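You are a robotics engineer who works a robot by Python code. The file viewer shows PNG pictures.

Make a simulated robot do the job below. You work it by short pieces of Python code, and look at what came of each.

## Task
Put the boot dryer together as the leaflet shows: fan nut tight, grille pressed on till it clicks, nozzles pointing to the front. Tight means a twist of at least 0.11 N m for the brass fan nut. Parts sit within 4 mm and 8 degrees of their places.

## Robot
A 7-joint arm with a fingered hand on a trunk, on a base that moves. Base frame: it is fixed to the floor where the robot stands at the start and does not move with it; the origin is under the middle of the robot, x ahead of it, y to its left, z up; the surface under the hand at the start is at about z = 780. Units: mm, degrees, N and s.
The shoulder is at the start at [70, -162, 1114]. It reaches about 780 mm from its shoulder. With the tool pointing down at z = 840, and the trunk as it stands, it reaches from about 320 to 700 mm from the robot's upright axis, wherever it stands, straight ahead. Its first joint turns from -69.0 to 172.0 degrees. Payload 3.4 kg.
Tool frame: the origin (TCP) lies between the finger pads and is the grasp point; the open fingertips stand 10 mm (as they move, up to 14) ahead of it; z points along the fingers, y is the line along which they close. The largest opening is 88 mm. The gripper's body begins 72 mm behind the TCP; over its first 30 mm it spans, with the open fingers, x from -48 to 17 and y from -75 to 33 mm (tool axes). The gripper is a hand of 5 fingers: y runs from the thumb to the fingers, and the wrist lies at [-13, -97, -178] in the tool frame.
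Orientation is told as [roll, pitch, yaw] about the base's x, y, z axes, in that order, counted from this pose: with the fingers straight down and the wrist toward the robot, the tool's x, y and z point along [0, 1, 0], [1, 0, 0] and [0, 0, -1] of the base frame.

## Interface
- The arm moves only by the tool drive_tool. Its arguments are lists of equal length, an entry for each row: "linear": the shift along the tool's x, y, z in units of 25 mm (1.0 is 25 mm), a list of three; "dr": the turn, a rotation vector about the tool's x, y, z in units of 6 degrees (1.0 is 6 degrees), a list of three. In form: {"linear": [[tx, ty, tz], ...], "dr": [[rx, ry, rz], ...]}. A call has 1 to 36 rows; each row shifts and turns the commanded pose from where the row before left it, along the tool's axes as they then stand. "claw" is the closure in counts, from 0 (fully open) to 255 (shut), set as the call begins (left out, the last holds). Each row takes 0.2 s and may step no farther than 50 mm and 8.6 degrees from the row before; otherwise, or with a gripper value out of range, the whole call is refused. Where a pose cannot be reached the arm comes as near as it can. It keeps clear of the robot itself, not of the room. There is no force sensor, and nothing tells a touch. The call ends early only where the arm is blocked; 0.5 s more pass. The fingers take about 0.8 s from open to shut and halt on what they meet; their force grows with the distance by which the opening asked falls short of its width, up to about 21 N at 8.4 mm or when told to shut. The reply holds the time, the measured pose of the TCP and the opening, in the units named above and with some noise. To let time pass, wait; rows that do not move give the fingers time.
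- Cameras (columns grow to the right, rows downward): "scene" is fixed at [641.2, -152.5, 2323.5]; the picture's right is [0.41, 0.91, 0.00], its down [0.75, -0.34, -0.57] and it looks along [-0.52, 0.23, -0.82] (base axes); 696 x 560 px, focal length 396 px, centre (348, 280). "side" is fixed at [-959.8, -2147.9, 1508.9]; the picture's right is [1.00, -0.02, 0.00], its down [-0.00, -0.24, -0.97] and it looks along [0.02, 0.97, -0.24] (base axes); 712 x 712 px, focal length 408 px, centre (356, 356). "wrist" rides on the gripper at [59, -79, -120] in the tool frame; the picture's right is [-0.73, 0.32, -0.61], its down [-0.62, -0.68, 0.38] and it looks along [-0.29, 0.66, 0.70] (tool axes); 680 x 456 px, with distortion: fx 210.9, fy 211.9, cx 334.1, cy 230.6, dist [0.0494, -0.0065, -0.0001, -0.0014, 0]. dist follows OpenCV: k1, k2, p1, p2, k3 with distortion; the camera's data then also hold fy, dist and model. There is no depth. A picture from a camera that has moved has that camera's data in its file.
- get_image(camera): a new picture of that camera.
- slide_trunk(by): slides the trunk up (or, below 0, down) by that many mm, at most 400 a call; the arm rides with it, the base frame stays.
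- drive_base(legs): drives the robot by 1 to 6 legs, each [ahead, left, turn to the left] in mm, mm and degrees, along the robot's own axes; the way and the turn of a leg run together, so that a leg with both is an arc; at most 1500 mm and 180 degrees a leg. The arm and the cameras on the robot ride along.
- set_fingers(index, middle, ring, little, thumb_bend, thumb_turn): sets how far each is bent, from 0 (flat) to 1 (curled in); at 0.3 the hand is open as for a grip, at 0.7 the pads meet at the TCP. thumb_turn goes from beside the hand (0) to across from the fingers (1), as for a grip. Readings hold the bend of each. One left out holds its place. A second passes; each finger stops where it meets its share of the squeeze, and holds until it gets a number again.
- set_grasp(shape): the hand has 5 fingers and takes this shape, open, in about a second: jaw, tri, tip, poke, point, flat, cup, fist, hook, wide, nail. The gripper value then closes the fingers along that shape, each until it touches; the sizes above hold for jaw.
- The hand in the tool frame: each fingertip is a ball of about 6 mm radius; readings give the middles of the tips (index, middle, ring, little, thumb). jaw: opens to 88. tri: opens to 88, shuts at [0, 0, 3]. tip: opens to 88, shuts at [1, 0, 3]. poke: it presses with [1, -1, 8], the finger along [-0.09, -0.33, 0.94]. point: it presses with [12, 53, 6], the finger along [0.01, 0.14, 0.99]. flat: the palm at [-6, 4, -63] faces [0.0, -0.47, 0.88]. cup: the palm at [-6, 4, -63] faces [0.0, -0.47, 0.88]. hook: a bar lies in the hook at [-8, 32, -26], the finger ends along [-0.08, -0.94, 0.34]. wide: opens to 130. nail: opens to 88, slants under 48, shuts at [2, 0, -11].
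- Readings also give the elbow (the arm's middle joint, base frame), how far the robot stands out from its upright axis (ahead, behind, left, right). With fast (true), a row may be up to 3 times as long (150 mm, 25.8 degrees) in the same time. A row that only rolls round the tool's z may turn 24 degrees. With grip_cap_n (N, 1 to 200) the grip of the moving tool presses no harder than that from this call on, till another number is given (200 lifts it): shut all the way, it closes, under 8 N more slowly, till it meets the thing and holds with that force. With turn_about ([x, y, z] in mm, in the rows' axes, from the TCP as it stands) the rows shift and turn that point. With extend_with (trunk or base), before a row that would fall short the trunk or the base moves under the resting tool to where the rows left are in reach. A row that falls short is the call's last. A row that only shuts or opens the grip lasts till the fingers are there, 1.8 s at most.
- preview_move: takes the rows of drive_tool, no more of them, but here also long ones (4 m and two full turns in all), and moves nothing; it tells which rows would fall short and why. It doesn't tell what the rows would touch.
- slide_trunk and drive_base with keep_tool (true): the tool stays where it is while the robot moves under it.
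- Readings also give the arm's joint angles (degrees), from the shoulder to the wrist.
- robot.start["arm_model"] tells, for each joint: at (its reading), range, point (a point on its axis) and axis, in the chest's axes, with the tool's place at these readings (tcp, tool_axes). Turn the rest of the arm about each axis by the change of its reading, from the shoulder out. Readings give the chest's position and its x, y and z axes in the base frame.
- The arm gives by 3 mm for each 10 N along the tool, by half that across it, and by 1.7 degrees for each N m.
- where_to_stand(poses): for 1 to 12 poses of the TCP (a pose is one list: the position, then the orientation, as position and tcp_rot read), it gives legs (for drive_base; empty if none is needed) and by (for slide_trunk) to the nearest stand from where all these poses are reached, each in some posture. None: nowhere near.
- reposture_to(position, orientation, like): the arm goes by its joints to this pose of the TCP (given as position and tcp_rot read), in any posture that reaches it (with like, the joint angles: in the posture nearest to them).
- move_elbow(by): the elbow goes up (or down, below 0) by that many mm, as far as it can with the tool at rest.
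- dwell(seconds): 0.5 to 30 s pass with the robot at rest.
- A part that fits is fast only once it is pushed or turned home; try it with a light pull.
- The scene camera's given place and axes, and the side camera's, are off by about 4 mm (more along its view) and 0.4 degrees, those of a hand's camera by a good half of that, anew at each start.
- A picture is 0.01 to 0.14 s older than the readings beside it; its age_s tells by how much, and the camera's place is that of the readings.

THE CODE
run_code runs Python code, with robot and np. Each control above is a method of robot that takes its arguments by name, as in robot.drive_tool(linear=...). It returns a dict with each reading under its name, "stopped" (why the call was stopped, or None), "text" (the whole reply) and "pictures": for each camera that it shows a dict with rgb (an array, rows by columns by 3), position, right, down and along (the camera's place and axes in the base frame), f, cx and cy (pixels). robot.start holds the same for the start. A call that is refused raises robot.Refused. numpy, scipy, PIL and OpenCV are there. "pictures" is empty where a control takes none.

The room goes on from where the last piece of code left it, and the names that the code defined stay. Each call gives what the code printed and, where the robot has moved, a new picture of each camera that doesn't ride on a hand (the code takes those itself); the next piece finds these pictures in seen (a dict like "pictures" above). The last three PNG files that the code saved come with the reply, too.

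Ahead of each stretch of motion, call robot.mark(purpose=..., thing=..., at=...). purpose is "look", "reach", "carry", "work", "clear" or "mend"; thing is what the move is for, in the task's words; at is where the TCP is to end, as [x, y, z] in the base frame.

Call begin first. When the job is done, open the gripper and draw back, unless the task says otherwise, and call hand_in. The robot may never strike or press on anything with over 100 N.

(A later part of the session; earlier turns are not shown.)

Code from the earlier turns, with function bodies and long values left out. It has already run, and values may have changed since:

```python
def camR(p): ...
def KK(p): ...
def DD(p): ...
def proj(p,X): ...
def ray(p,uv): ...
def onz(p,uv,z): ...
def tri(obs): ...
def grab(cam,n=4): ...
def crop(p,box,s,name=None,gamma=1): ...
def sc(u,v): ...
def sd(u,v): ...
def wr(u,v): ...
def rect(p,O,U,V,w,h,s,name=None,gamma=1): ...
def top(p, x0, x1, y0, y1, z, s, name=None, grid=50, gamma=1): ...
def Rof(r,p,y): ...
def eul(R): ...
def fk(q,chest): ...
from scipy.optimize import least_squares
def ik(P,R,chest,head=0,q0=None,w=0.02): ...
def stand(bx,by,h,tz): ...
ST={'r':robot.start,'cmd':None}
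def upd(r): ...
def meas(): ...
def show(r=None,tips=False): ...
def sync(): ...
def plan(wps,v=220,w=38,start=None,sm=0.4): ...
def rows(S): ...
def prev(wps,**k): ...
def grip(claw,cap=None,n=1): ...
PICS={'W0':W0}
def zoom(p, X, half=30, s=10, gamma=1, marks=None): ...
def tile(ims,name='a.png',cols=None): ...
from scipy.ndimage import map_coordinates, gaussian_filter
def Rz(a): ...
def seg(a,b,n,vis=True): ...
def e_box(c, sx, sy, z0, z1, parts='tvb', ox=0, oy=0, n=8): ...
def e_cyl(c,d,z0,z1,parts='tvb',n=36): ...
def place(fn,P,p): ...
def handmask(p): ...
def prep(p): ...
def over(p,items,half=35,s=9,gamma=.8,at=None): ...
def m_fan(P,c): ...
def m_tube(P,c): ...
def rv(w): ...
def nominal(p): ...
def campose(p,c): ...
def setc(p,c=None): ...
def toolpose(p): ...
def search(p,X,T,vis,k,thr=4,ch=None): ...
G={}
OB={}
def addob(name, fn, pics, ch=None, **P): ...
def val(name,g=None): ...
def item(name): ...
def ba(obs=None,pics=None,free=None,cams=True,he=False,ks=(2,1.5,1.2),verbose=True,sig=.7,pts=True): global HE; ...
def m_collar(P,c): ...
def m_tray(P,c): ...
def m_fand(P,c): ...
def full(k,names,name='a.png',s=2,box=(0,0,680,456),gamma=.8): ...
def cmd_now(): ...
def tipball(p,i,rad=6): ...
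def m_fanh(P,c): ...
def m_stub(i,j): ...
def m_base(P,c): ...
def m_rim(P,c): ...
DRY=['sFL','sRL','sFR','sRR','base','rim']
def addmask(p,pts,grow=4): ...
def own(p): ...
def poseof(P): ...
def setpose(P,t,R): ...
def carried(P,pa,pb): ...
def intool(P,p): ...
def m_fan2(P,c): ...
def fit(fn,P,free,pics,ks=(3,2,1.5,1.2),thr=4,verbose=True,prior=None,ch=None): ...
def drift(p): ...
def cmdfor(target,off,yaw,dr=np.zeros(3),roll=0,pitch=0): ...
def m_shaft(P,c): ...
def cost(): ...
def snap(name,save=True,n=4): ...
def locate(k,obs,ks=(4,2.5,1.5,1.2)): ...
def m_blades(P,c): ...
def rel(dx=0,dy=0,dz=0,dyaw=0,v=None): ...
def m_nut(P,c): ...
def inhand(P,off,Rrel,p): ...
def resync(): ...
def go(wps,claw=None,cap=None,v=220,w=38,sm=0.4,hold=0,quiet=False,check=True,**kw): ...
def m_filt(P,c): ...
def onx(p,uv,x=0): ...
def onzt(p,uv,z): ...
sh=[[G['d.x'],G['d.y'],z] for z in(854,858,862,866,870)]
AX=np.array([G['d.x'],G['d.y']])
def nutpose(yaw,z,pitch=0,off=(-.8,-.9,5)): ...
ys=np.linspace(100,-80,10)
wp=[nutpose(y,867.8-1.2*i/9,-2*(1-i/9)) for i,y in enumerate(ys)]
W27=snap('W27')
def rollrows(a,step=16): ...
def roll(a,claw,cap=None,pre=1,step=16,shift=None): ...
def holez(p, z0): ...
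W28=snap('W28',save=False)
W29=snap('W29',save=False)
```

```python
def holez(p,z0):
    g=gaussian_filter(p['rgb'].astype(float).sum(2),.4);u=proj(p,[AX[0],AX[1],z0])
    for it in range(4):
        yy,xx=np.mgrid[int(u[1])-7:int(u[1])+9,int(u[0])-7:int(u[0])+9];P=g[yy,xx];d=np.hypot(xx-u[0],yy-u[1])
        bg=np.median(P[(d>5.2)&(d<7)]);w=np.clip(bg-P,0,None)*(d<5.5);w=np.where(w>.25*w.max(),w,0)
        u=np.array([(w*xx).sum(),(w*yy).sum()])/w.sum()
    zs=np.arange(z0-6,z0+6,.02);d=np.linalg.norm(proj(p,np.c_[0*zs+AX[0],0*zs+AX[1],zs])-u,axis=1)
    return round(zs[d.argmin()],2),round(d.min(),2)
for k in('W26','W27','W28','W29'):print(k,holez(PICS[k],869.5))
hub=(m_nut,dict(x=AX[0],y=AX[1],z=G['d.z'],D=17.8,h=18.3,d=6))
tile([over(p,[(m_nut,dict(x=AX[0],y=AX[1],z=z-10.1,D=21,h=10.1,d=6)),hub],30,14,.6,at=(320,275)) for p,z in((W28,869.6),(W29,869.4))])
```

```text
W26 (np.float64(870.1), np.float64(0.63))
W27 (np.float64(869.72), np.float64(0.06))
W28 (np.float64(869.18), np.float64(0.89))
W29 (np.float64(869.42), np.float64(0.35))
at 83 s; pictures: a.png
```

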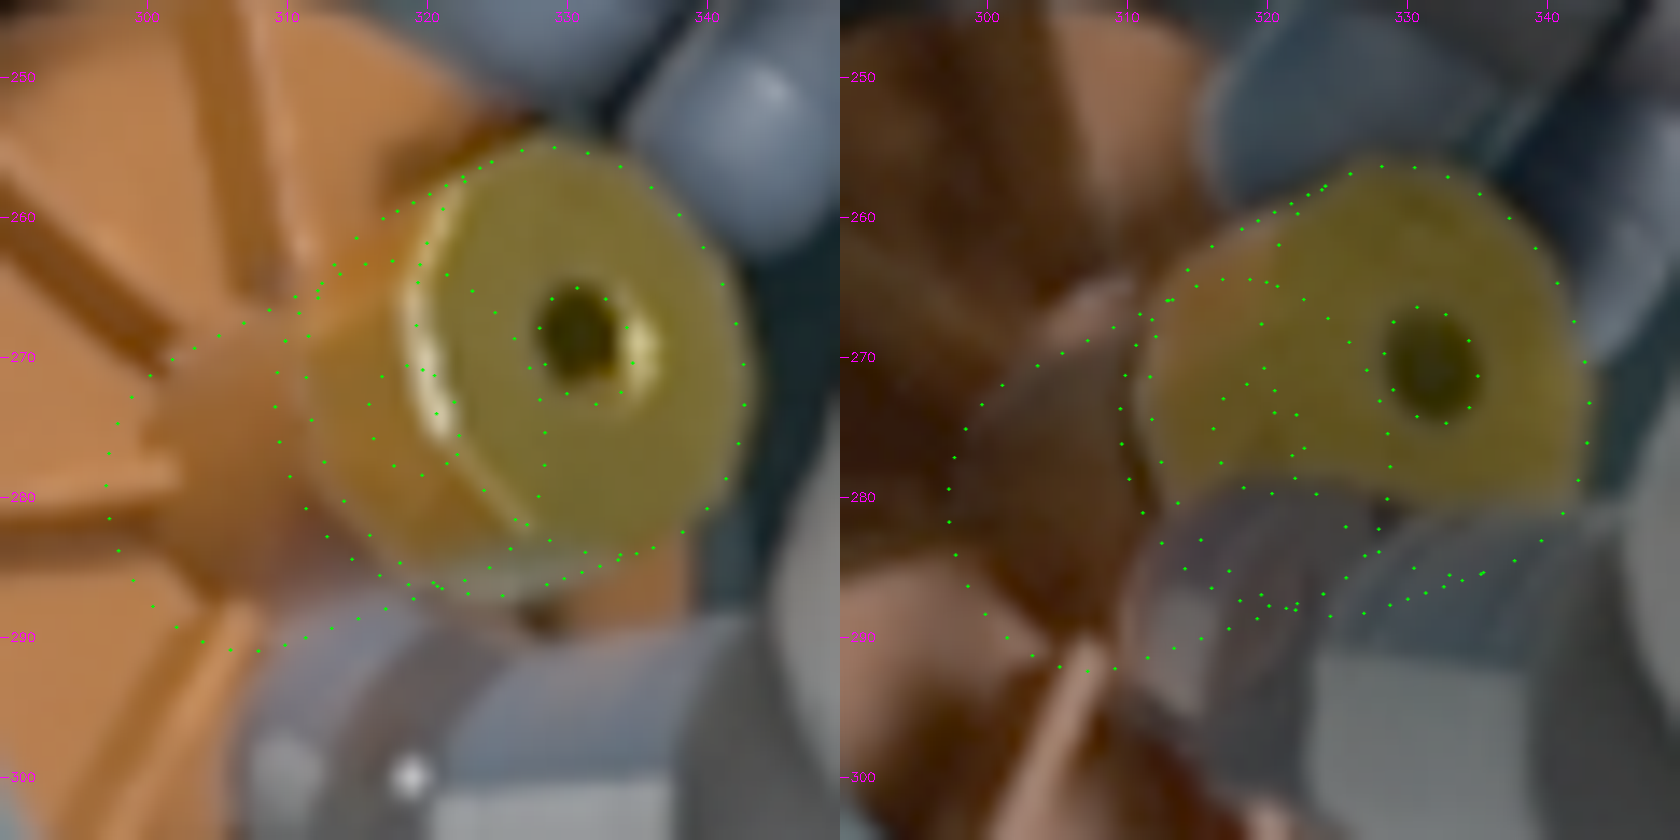

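```python
NH=[]
def stroke(k,a=186,cap=12,dz=-.5,step=18):
    roll(-a,168,shift=None if dz==0 else [0,0,dz],step=20)
    roll(a,255,cap=cap,pre=1,step=step)
    p=snap(k,save=False);addmask(p,[(308,270),(330,255),(342,275),(312,290)])
    for o in DRY: OB[o]['pics'].append(k)
    ba(obs=DRY,pics=[k],free=[],ks=(4,2.5,1.5,1.2),verbose=False)
    for o in DRY: OB[o]['pics'].remove(k)
    z=holez(p,NH[-1][0]-.5 if NH else 869);NH.append(z);print(k,'nut top',z,'tool',toolpose(p)[0],ST['r']['fingertips']);return p
A=stroke('W30',dz=0);B=stroke('W31',dz=-1)
tile([zoom(A,(325,272),36,10,.6,[sh]),zoom(B,(325,272),36,10,.6,[sh])])
```

```text
t 86.5 pos [496.6, -162.6, 867.5] rot [0.0, -0.2, 108.2] open 29.5 stop None q [93.5, 56.8, -110.6, 71.2, 135.2, -80.3, -104.0] chest [24.1, 123.8, 1112.9]
  cmd [ 495.9 -163.3  866.     0.    -0.   108. ] meas-cmd [ 0.7  0.7  1.5  0.  -0.2  0.2]
t 90.5 pos [496.4, -162.8, 867.1] rot [0.4, -0.2, -78.0] open 13.5 stop None q [116.5, 41.7, -142.5, 110.3, 72.9, -81.1, 145.2] chest [24.1, 124.3, 1112.4]
  cmd [ 495.9 -163.3  866.     0.    -0.   -78. ] meas-cmd [ 0.5  0.5  1.1  0.4 -0.2  0. ]
W30 nut top (np.float64(868.94), np.float64(0.11)) tool [ 495.73 -163.63  867.39] [[7.6, 10.5, 2.8], [-7.0, 13.6, 3.4], [-21.3, -3.7, -54.8], [-31.0, -4.0, -58.8], [0.1, -13.9, 2.0]]
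t 94.6 pos [494.8, -163.7, 866.4] rot [0.1, 0.2, 107.9] open 29.1 stop None q [94.7, 56.9, -112.3, 71.6, 135.7, -79.8, -103.8] chest [25.8, 124.6, 1110.9]
  cmd [ 495.9 -163.3  865.     0.    -0.   108. ] meas-cmd [-1.1 -0.4  1.4  0.1  0.2 -0.1]
t 98.2 pos [496.7, -162.5, 865.5] rot [0.0, -0.4, -78.1] open 13.0 stop None q [116.4, 41.4, -142.6, 109.8, 73.3, -81.1, 144.9] chest [25.8, 126.4, 1112.8]
  cmd [ 495.9 -163.3  865.     0.    -0.   -78. ] meas-cmd [ 0.8  0.8  0.5  0.  -0.4 -0.1]
W31 nut top (np.float64(868.32), np.float64(0.23)) tool [ 496.33 -164.07  866.02] [[7.1, 10.8, 4.4], [-7.5, 11.4, 2.9], [-21.6, -3.9, -54.0], [-31.3, -5.3, -59.5], [-0.2, -13.3, 1.6]]
at 98 s; pictures: scene, side, a.png
```

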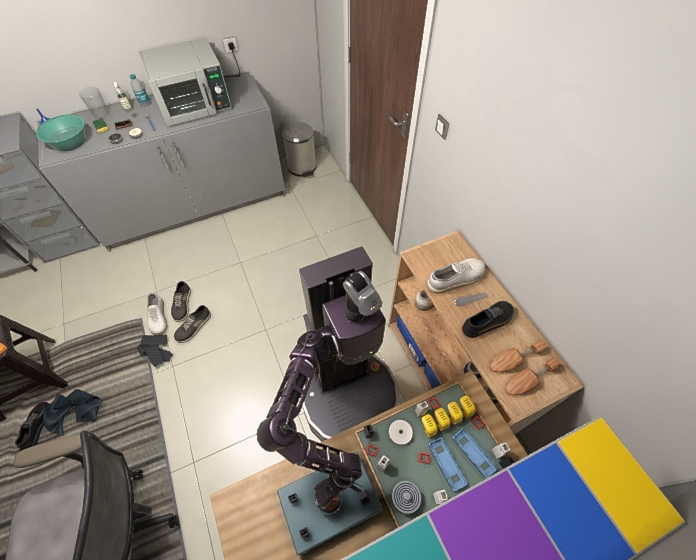

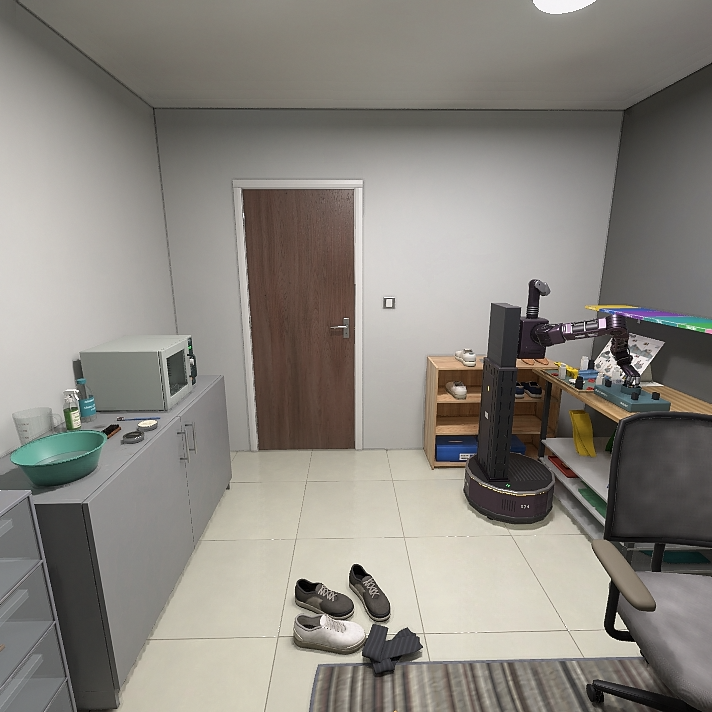

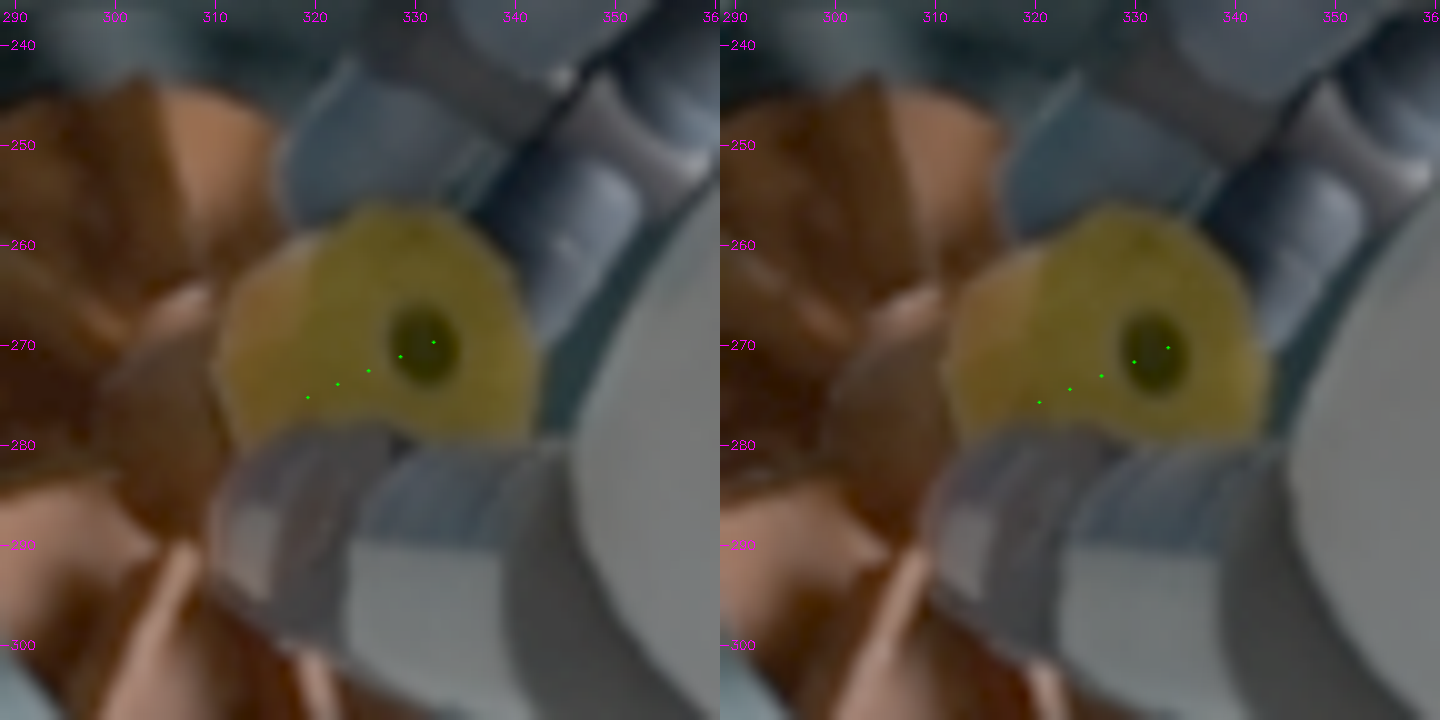

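```python
roll(-80,160,step=20)
r=upd(robot.slide_trunk(by=100,keep_tool=True));print(r['text']);resync()
for a in(-115,-125,120,130,140):
    D=rollrows(a,20);print(a,robot.preview_move(linear=[[0,0,0]]*len(D),dr=D)['text'].split('\n')[0])
```

```text
t 100.8 pos [495.1, -164.8, 867.9] rot [-0.1, -0.4, 1.9] open 31.8 stop None q [110.2, 73.8, -129.3, 118.4, 51.0, -45.8, 60.6] chest [24.7, 123.5, 1115.9]
  cmd [ 495.9 -163.3  865.     0.    -0.     2. ] meas-cmd [-0.8 -1.5  2.9 -0.1 -0.4 -0.1]
time: 103.0
position: [494.9, -164.1, 865.3]
tcp_rot: [-0.2, -0.5, 1.9]
opening: 32.1
shape: tri
bend: [0.55, 0.55, 0.95, 0.97, 0.55, 1.0]
fingertips: [[7.0, 22.4, 4.0], [-8.3, 22.5, 2.9], [-21.2, -6.8, -46.3], [-31.0, -7.1, -52.0], [-0.3, -23.4, 3.2]]
joint angles: [90.5, 67.4, -128.0, 109.7, 28.7, -36.2, 78.9]
elbow: [232.0, -309.9, 1197.1]
trunk travel left (down, up): [-700.0, 240.0]
robot x, y, heading: [19.9, 126.7, 0.0]
stands out: [524.0, 261.0, 261.0, 513.0]
chest position: [23.3, 126.1, 1215.0]
chest axes: [[1.0, -0.0001, 0.0005], [0.0001, 1.0, 0.002], [-0.0005, -0.002, 1.0]]
cmd [ 496.56 -164.08  866.48   -0.2    -0.5     1.9 ] meas [ 494.9 -164.1  865.3   -0.2   -0.5    1.9]
-115 every row is in reach
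-125 every row is in reach
120 every row is in reach
130 every row is in reach
140 every row is in reach
at 103 s; pictures: scene, side
```

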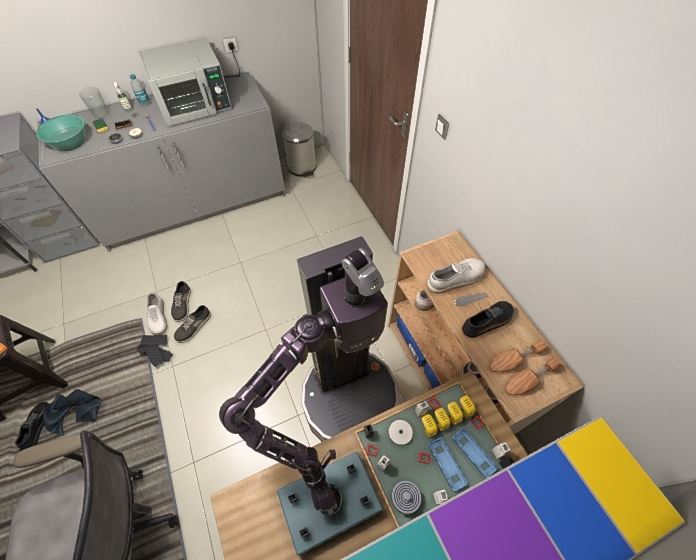

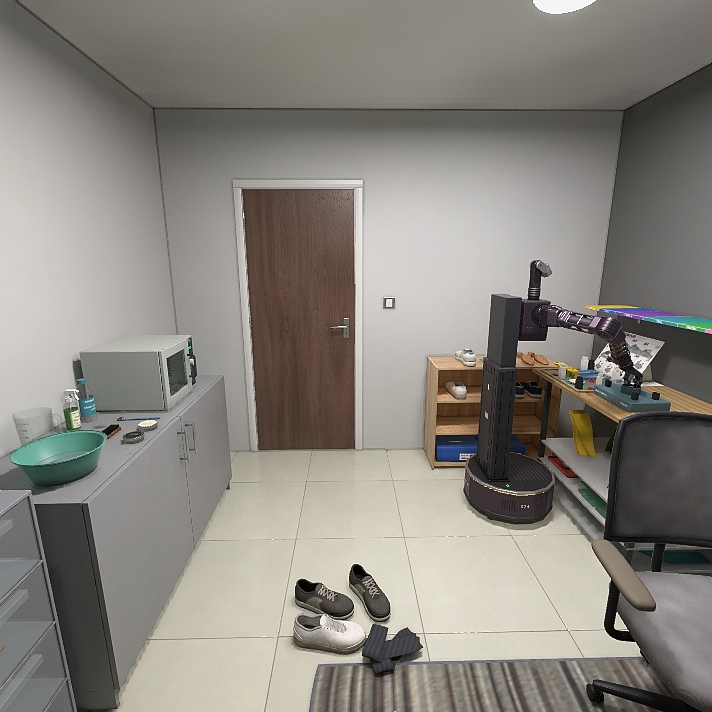

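```python
KEY='fingertips at the last pose, as now bent (base frame)'
def cmd_exact():
    def f(s):
        r=robot.preview_move(linear=[(np.array(s)/25).tolist()],dr=[[0,0,0]]);return np.array(r[KEY]).mean(0)
    o=f([0,0,0]);x=(f([1500,0,0])-o)/1500;z=(f([0,0,1500])-o)/1500
    R=np.c_[x,np.cross(z,x),z];u,_,v=np.linalg.svd(R);return u@v
try:
    print(eul(cmd_exact()))
except Exception as e: print(e, robot.preview_move(linear=[[60,0,0]],dr=[[0,0,0]]))
```

```text
[-0.26 -0.17  2.03]
at 103 s; pictures: scene, side
```

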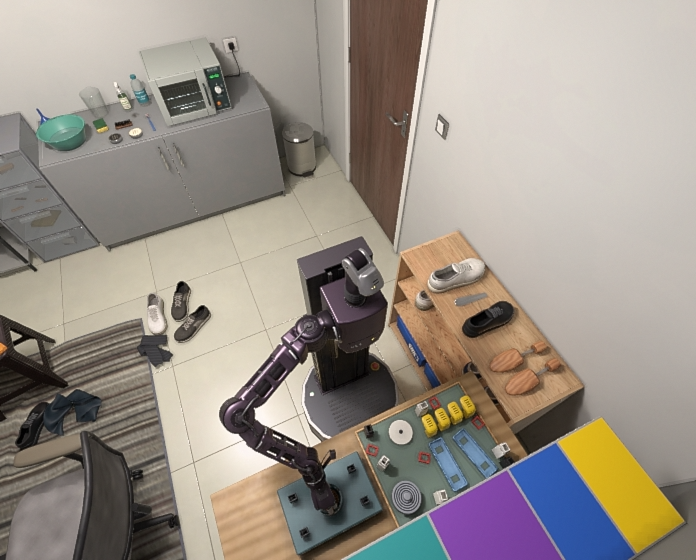

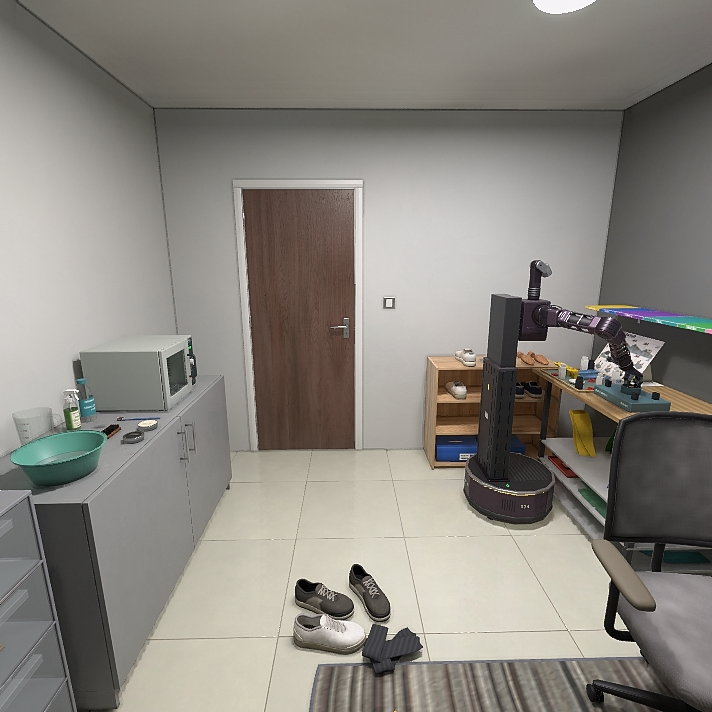

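```python
def resync():
    ST['cmd']=meas();y0=ST['cmd'][5];e=eul(cmd_exact());e[2]+=360*np.round((y0-e[2])/360);ST['cmd'][3:]=e;ST['cmd'][:3]=cmd_now().mean((0,1));print('cmd',ST['cmd'],'meas',meas())
resync()
def after(k):
    p=snap(k,save=False);addmask(p,[(308,270),(330,255),(342,275),(312,290)])
    for o in DRY: OB[o]['pics'].append(k)
    ba(obs=DRY,pics=[k],free=[],ks=(4,2.5,1.5,1.2),verbose=False)
    for o in DRY: OB[o]['pics'].remove(k)
    z=holez(p,NH[-1][0]-.6);NH.append(z);print(k,'nut top',z,'tool',toolpose(p)[0],ST['r']['fingertips']);return p
def stroke(k,a=245,cap=12,dz=-.7,step=18):
    roll(-a,165,shift=None if dz==0 else [0,0,dz],step=20)
    roll(a,255,cap=cap,pre=1,step=step)
    return after(k)
robot.mark(purpose='work',thing='fan nut',at=[495.4,-163.2,863])
roll(-115,160,pre=0,shift=np.array([495.1,-163.3,865.3])-ST['cmd'][:3],step=20)
roll(245,255,cap=12,step=18);A=after('W32')
B=stroke('W33')
tile([zoom(A,(325,272),36,10,.6,[sh]),zoom(B,(325,272),36,10,.6,[sh])])
```

```text
cmd [ 496.43 -164.1   866.48   -0.26   -0.17    2.03] meas [ 494.9 -164.1  865.3   -0.2   -0.5    1.9]
t 106.2 pos [495.8, -164.4, 865.3] rot [-0.4, -0.5, 117.0] open 31.8 stop None q [78.1, 48.6, -107.9, 57.5, 133.9, -79.0, -120.8] chest [25.1, 124.7, 1213.4]
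  cmd [ 495.1  -163.3   865.3    -0.26   -0.17  117.03] meas-cmd [ 0.7  -1.1   0.   -0.14 -0.33 -0.03]
t 111.0 pos [495.3, -165.2, 864.7] rot [0.4, 0.0, -127.7] open 10.5 stop None q [94.8, 30.1, -139.6, 77.1, 99.5, -82.0, 169.6] chest [26.0, 123.5, 1216.2]
  cmd [ 495.1  -163.3   865.3    -0.26   -0.17 -127.97] meas-cmd [ 0.2  -1.9  -0.6   0.66  0.17  0.27]
W32 nut top (np.float64(867.66), np.float64(0.07)) tool [ 494.57 -165.31  865.4 ] [[7.1, 8.9, 4.2], [-6.5, 11.0, 4.1], [-21.4, -4.0, -54.3], [-30.2, -5.5, -58.7], [2.4, -15.8, 2.8]]
t 116.3 pos [494.2, -163.0, 864.6] rot [-0.4, -0.4, 117.1] open 30.0 stop None q [77.4, 48.6, -107.1, 57.3, 133.4, -79.1, -121.1] chest [25.5, 124.4, 1215.1]
  cmd [ 495.1  -163.3   864.6    -0.26   -0.17  117.03] meas-cmd [-0.9   0.3   0.   -0.14 -0.23  0.07]
t 121.4 pos [493.0, -165.1, 864.4] rot [0.2, -0.1, -128.0] open 15.2 stop None q [95.1, 29.6, -140.3, 76.9, 100.5, -81.5, 169.4] chest [25.9, 124.4, 1216.3]
  cmd [ 495.1  -163.3   864.6    -0.26   -0.17 -127.97] meas-cmd [-2.1  -1.8  -0.2   0.46  0.07 -0.03]
W33 nut top (np.float64(866.72), np.float64(1.06)) tool [ 493.49 -163.67  864.  ] [[7.2, 12.0, 2.7], [-8.4, 10.0, 3.1], [-20.8, -4.2, -54.7], [-31.2, -4.0, -60.3], [-0.1, -14.3, 1.6]]
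at 121 s; pictures: scene, side, a.png
```

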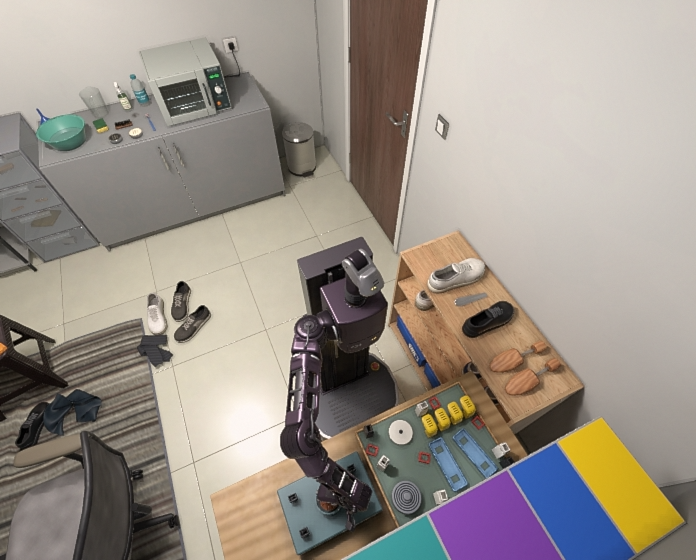

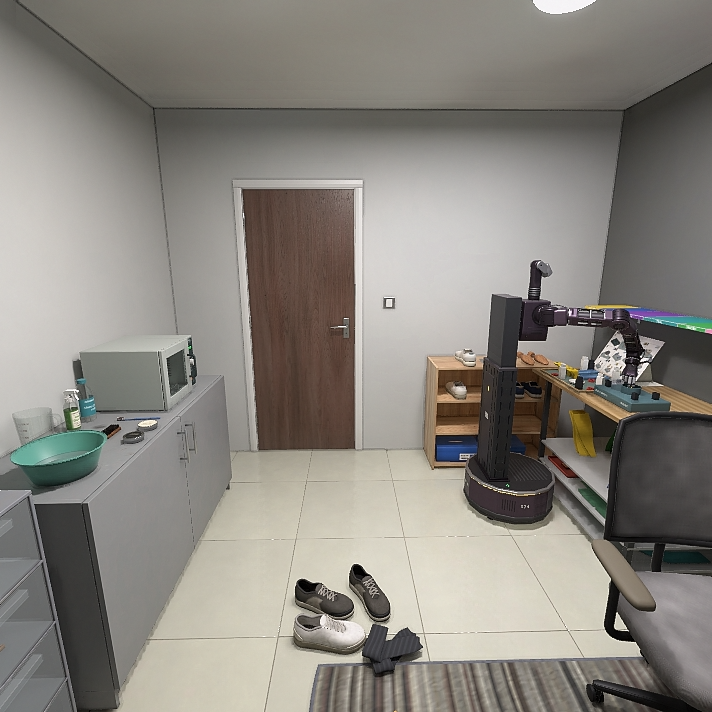

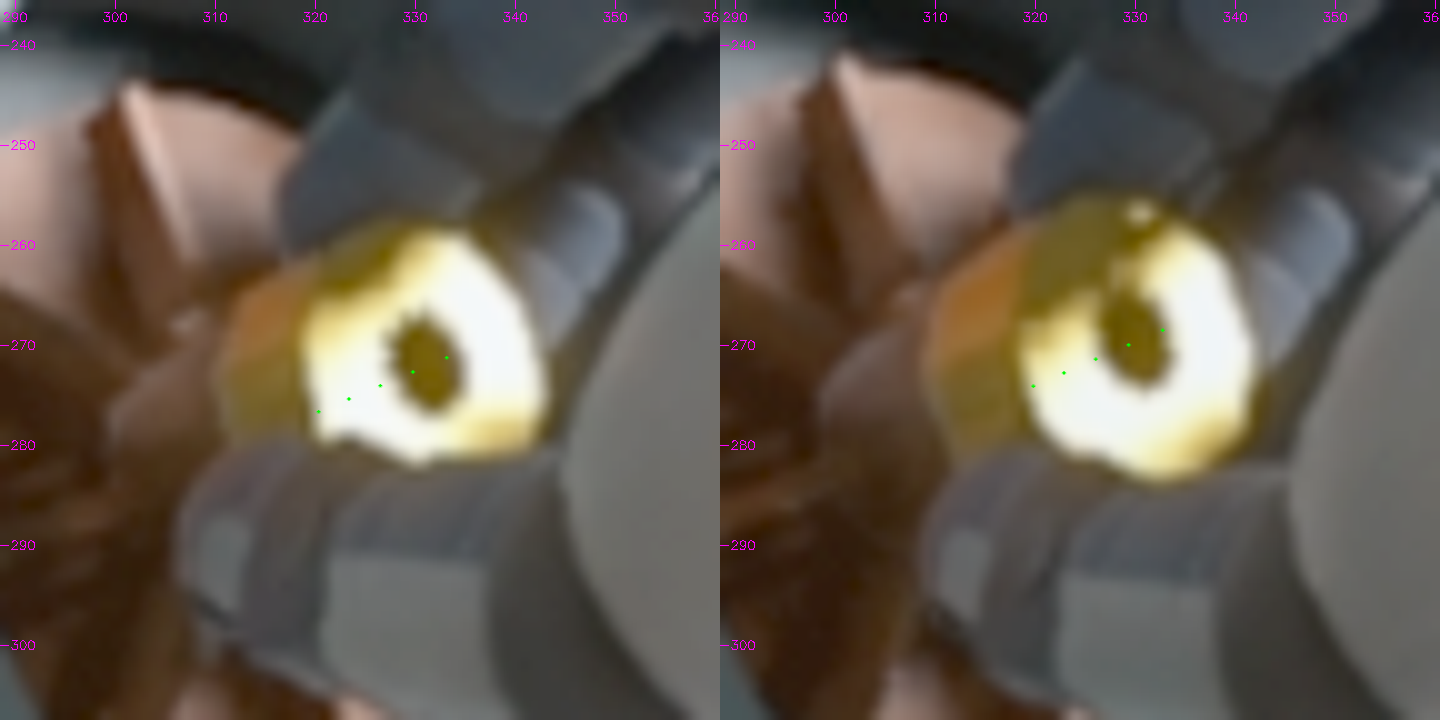

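```python
PRE={}
def stroke(k,back=237,a=237,cap=12,dz=-.65,step=18):
    roll(-back,165,shift=None if dz==0 else [0,0,dz],step=20)
    p=after(k+'a');PRE[k]=p
    roll(a,255,cap=cap,pre=1,step=step)
    return p,after(k)
ims=[]
for k,b in(('W34',245),('W35',237),('W36',237)):
    A,B=stroke(k,back=b);ims+=[zoom(A,(325,272),28,10,.6,[sh]),zoom(B,(325,272),28,10,.6,[sh])]
tile([ims[i] for i in(0,2,4,1,3,5)],cols=3)
```

```text
t 126.8 pos [495.3, -163.4, 863.5] rot [-0.5, -0.2, 116.9] open 30.7 stop None q [78.1, 48.4, -108.3, 57.2, 134.1, -78.9, -121.2] chest [26.1, 124.0, 1213.6]
  cmd [ 495.1  -163.3   863.95   -0.26   -0.17  117.03] meas-cmd [ 0.2  -0.1  -0.45 -0.24 -0.03 -0.13]
W34a nut top (np.float64(867.14), np.float64(0.55)) tool [ 494.71 -162.79  865.11] [[7.9, 21.6, 2.6], [-6.6, 20.2, 2.5], [-21.5, -5.4, -46.0], [-30.1, -6.9, -53.1], [0.8, -22.6, 2.4]]
t 131.4 pos [496.5, -165.4, 862.2] rot [0.5, 0.0, -120.0] open 13.4 stop None q [95.8, 30.7, -139.9, 81.2, 94.4, -80.9, 167.3] chest [27.1, 124.3, 1214.0]
  cmd [ 495.1  -163.3   863.95   -0.26   -0.17 -119.97] meas-cmd [ 1.4  -2.1  -1.75  0.76  0.17 -0.03]
W34 nut top (np.float64(866.38), np.float64(0.68)) tool [ 495.69 -164.44  863.61] [[8.1, 9.9, 3.1], [-6.8, 11.4, 3.5], [-22.0, -4.2, -54.8], [-31.2, -5.2, -59.0], [-1.6, -14.2, 2.2]]
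t 136.2 pos [495.8, -165.3, 863.8] rot [-0.3, -0.3, 117.1] open 29.8 stop None q [77.4, 48.2, -107.5, 56.7, 133.7, -79.2, -121.4] chest [25.9, 124.0, 1216.0]
  cmd [ 495.1  -163.3   863.3    -0.26   -0.17  117.03] meas-cmd [ 0.7  -2.    0.5  -0.04 -0.13  0.07]
W35a nut top (np.float64(866.86), np.float64(0.64)) tool [ 494.73 -163.25  865.75] [[6.8, 21.1, 3.1], [-7.5, 20.7, 2.9], [-20.4, -5.6, -46.4], [-31.3, -6.6, -51.8], [-0.1, -22.7, 2.4]]
t 140.9 pos [496.1, -165.6, 863.7] rot [0.6, 0.1, -119.9] open 11.8 stop None q [95.5, 31.0, -139.4, 81.2, 93.9, -81.0, 167.4] chest [26.0, 124.2, 1215.1]
  cmd [ 495.1  -163.3   863.3    -0.26   -0.17 -119.97] meas-cmd [ 1.   -2.3   0.4   0.86  0.27  0.07]
W35 nut top (np.float64(866.18), np.float64(0.9)) tool [ 495.81 -165.04  863.52] [[8.2, 9.4, 2.2], [-7.0, 12.0, 3.1], [-21.1, -2.3, -55.2], [-31.1, -4.2, -58.9], [1.8, -14.5, 2.4]]
t 146.1 pos [495.1, -162.9, 863.1] rot [0.0, -0.5, 117.0] open 30.8 stop None q [77.1, 48.2, -106.8, 56.4, 133.4, -79.6, -121.2] chest [23.7, 124.1, 1213.4]
  cmd [ 495.1  -163.3   862.65   -0.26   -0.17  117.03] meas-cmd [ 0.    0.4   0.45  0.26 -0.33 -0.03]
W36a nut top (np.float64(866.64), np.float64(0.84)) tool [ 494.73 -163.28  863.93] [[6.9, 22.1, 3.2], [-6.7, 20.2, 2.7], [-20.7, -5.7, -46.5], [-30.1, -6.5, -52.0], [-0.1, -22.4, 1.8]]
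t 151.3 pos [498.0, -167.0, 862.6] rot [0.3, 0.1, -119.5] open 13.0 stop None q [94.7, 31.7, -138.0, 80.7, 92.9, -81.9, 166.6] chest [26.1, 123.0, 1216.3]
  cmd [ 495.1  -163.3   862.65   -0.26   -0.17 -119.97] meas-cmd [ 2.9  -3.7  -0.05  0.56  0.27  0.47]
W36 nut top (np.float64(866.62), np.float64(2.79)) tool [ 499.23 -166.86  862.7 ] [[6.7, 4.6, 0.7], [-10.0, 12.4, 3.7], [-21.0, -3.8, -55.6], [-30.9, -5.7, -59.8], [-0.5, -13.9, 2.8]]
at 151 s; pictures: scene, side, a.png
```

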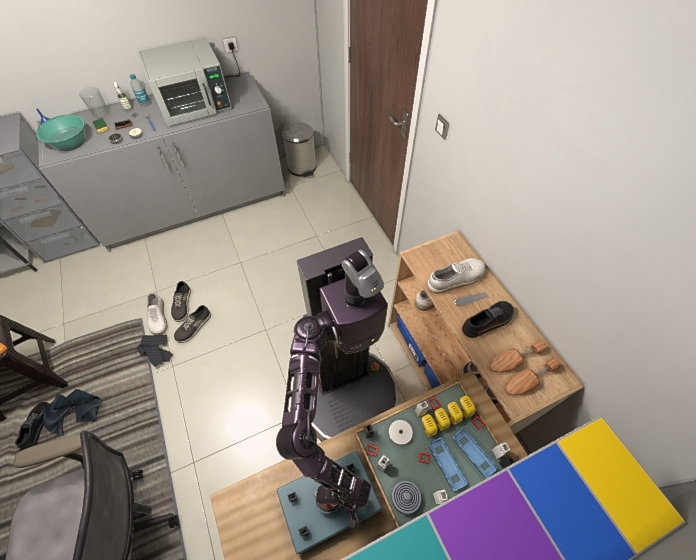

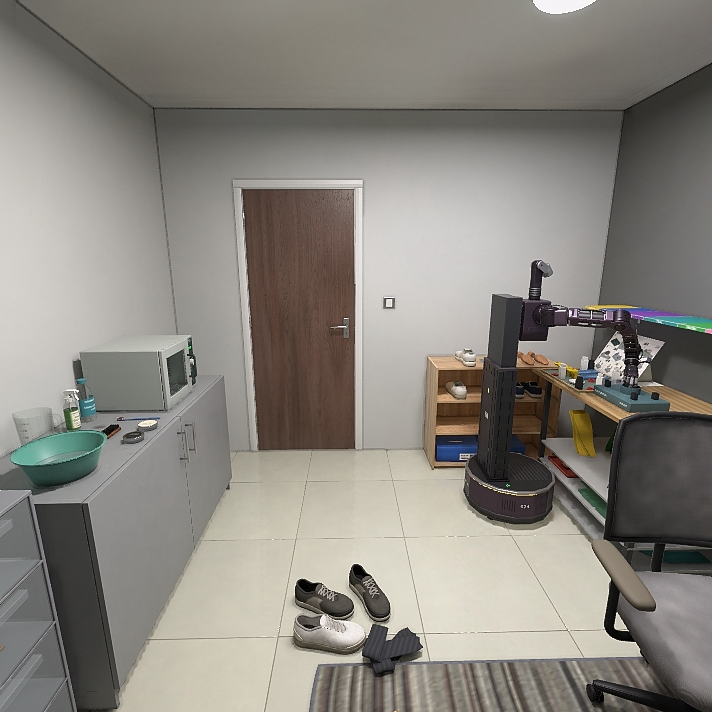

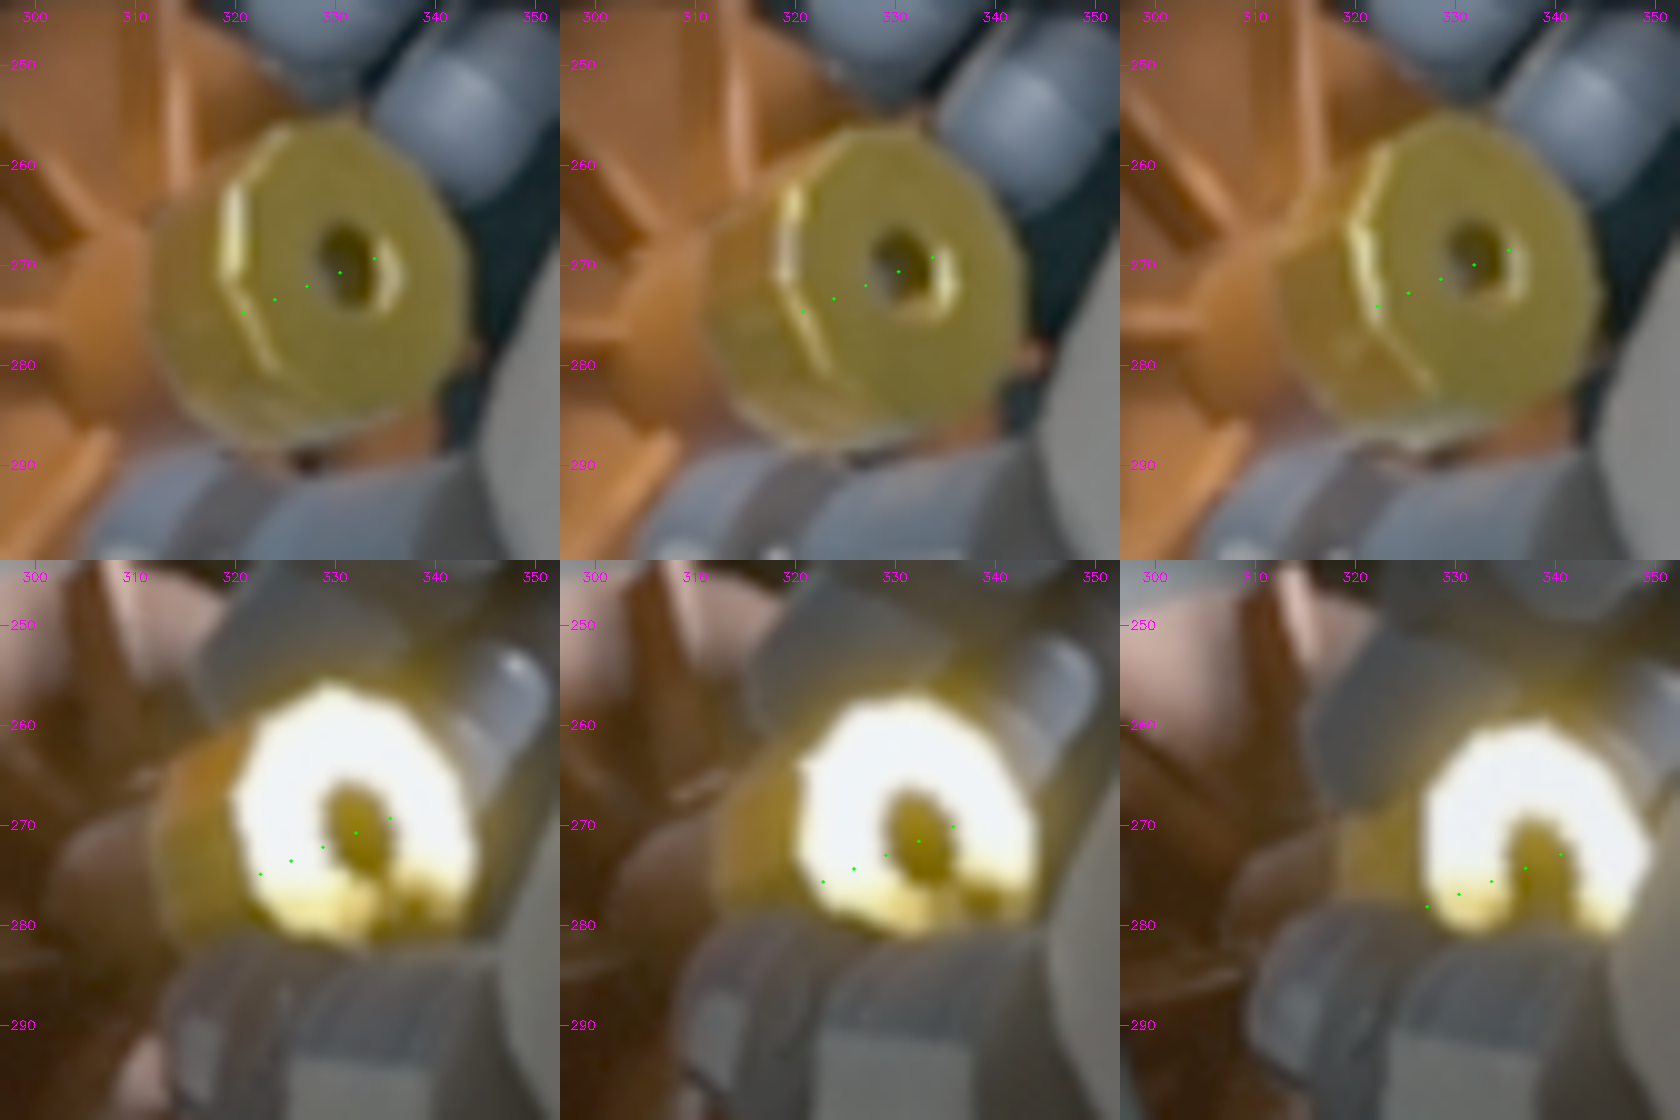

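```python
roll(-180,160,step=20,pre=2)
A=after('W37a')
def facet(p,z):
    im=rect(p,[AX[0]+16,AX[1]+16,z],[0,-1,0],[-1,0,0],32,32,14,gamma=.7)
    return np.ascontiguousarray(im)
def phase(p,z,n=10):
    # angle of the decagon's corners from the outline of the top face
    th=np.radians(np.arange(0,360,3.));rs=np.arange(8,13,.1);g=prep(p)['g']
    X=np.stack([AX[0]+rs[None]*np.cos(th)[:,None],AX[1]+rs[None]*np.sin(th)[:,None],np.full((len(th),len(rs)),z)],-1);uv=proj(p,X)
    pr=np.stack([map_coordinates(c,[uv[...,1],uv[...,0]],order=1) for c in g],-1)
    Gd=np.linalg.norm(pr[:,6:]-pr[:,:-6],axis=-1);r=rs[3:-3][Gd.argmax(1)];w=np.minimum(Gd.max(1),15)
    s=least_squares(lambda x:(x[0]+x[1]*np.cos(th)+x[2]*np.sin(th)+x[3]*np.cos(2*th)+x[4]*np.sin(2*th)+x[5]*np.cos(n*th)+x[6]*np.sin(n*th)-r)*w/15,[10.5,0,0,0,0,0,0],loss='soft_l1',f_scale=.15).x
    return round(np.degrees(np.arctan2(s[6],s[5]))/n%(360/n),1),round(np.hypot(s[5],s[6]),2)
ks_=['W28','W34a','W35a','W36a','W37a'];zz=[869.6,867.1,866.8,866.6,866.4]
print([(k,phase(PICS[k],z)) for k,z in zip(ks_,zz)])
tile([facet(PICS[k],z) for k,z in zip(ks_,zz)]+[zoom(A,(320,275),32,7,.6,[sh])],cols=3)
```

```text
t 155.8 pos [492.9, -165.4, 863.1] rot [-0.8, -0.2, 59.9] open 31.5 stop None q [80.9, 66.7, -113.2, 87.1, 127.9, -34.0, -67.6] chest [24.0, 121.9, 1214.0]
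  cmd [ 495.1  -163.3   862.65   -0.26   -0.17   60.03] meas-cmd [-2.2  -2.1   0.45 -0.54 -0.03 -0.13]
W37a nut top (np.float64(861.82), np.float64(0.32)) tool [ 491.9  -165.95  864.68] [[7.4, 23.1, 4.4], [-6.9, 20.8, 3.9], [-21.1, -5.2, -47.7], [-30.3, -6.6, -51.9], [-0.3, -22.6, 2.4]]
[('W28', (np.float64(9.6), np.float64(0.1))), ('W34a', (np.float64(30.9), np.float64(0.17))), ('W35a', (np.float64(24.1), np.float64(0.17))), ('W36a', (np.float64(15.1), np.float64(0.24))), ('W37a', (np.float64(24.7), np.float64(0.1)))]
at 156 s; pictures: scene, side, a.png
```

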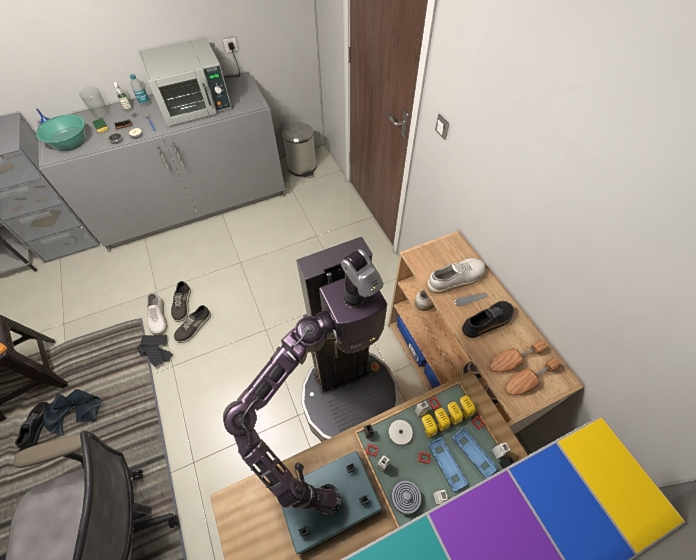

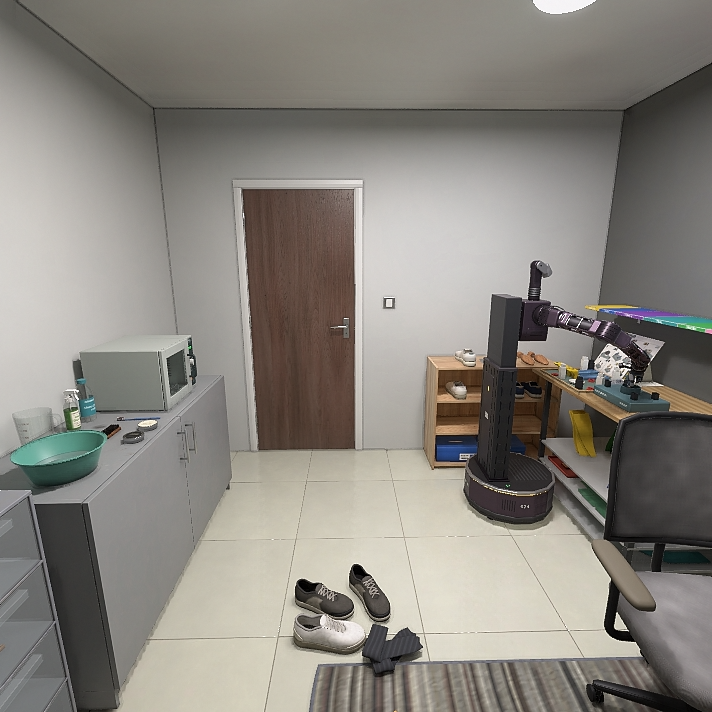

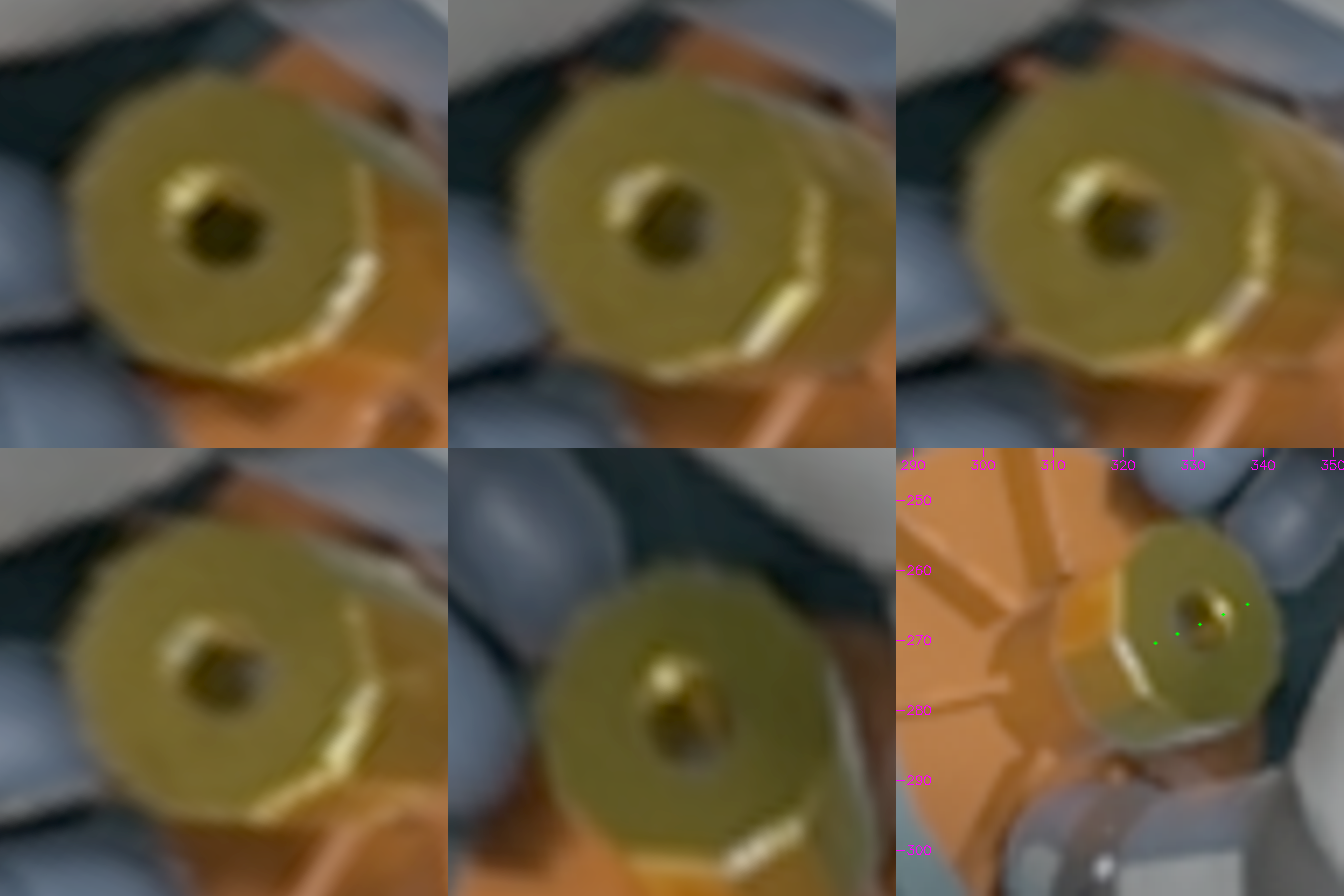

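```python
setc(A);A['m']=A['m0']
full('W37a',DRY+['cA','filt'],'a.png',3,(0,0,480,456));
print(A['tool1'],A['r']['position'],A['r']['tcp_rot'])
```

```text
[ 491.58 -165.79  863.97   -0.83   -0.36   59.8 ] [492.9, -165.4, 863.1] [-0.8, -0.2, 59.9]
at 156 s; pictures: a.png
```

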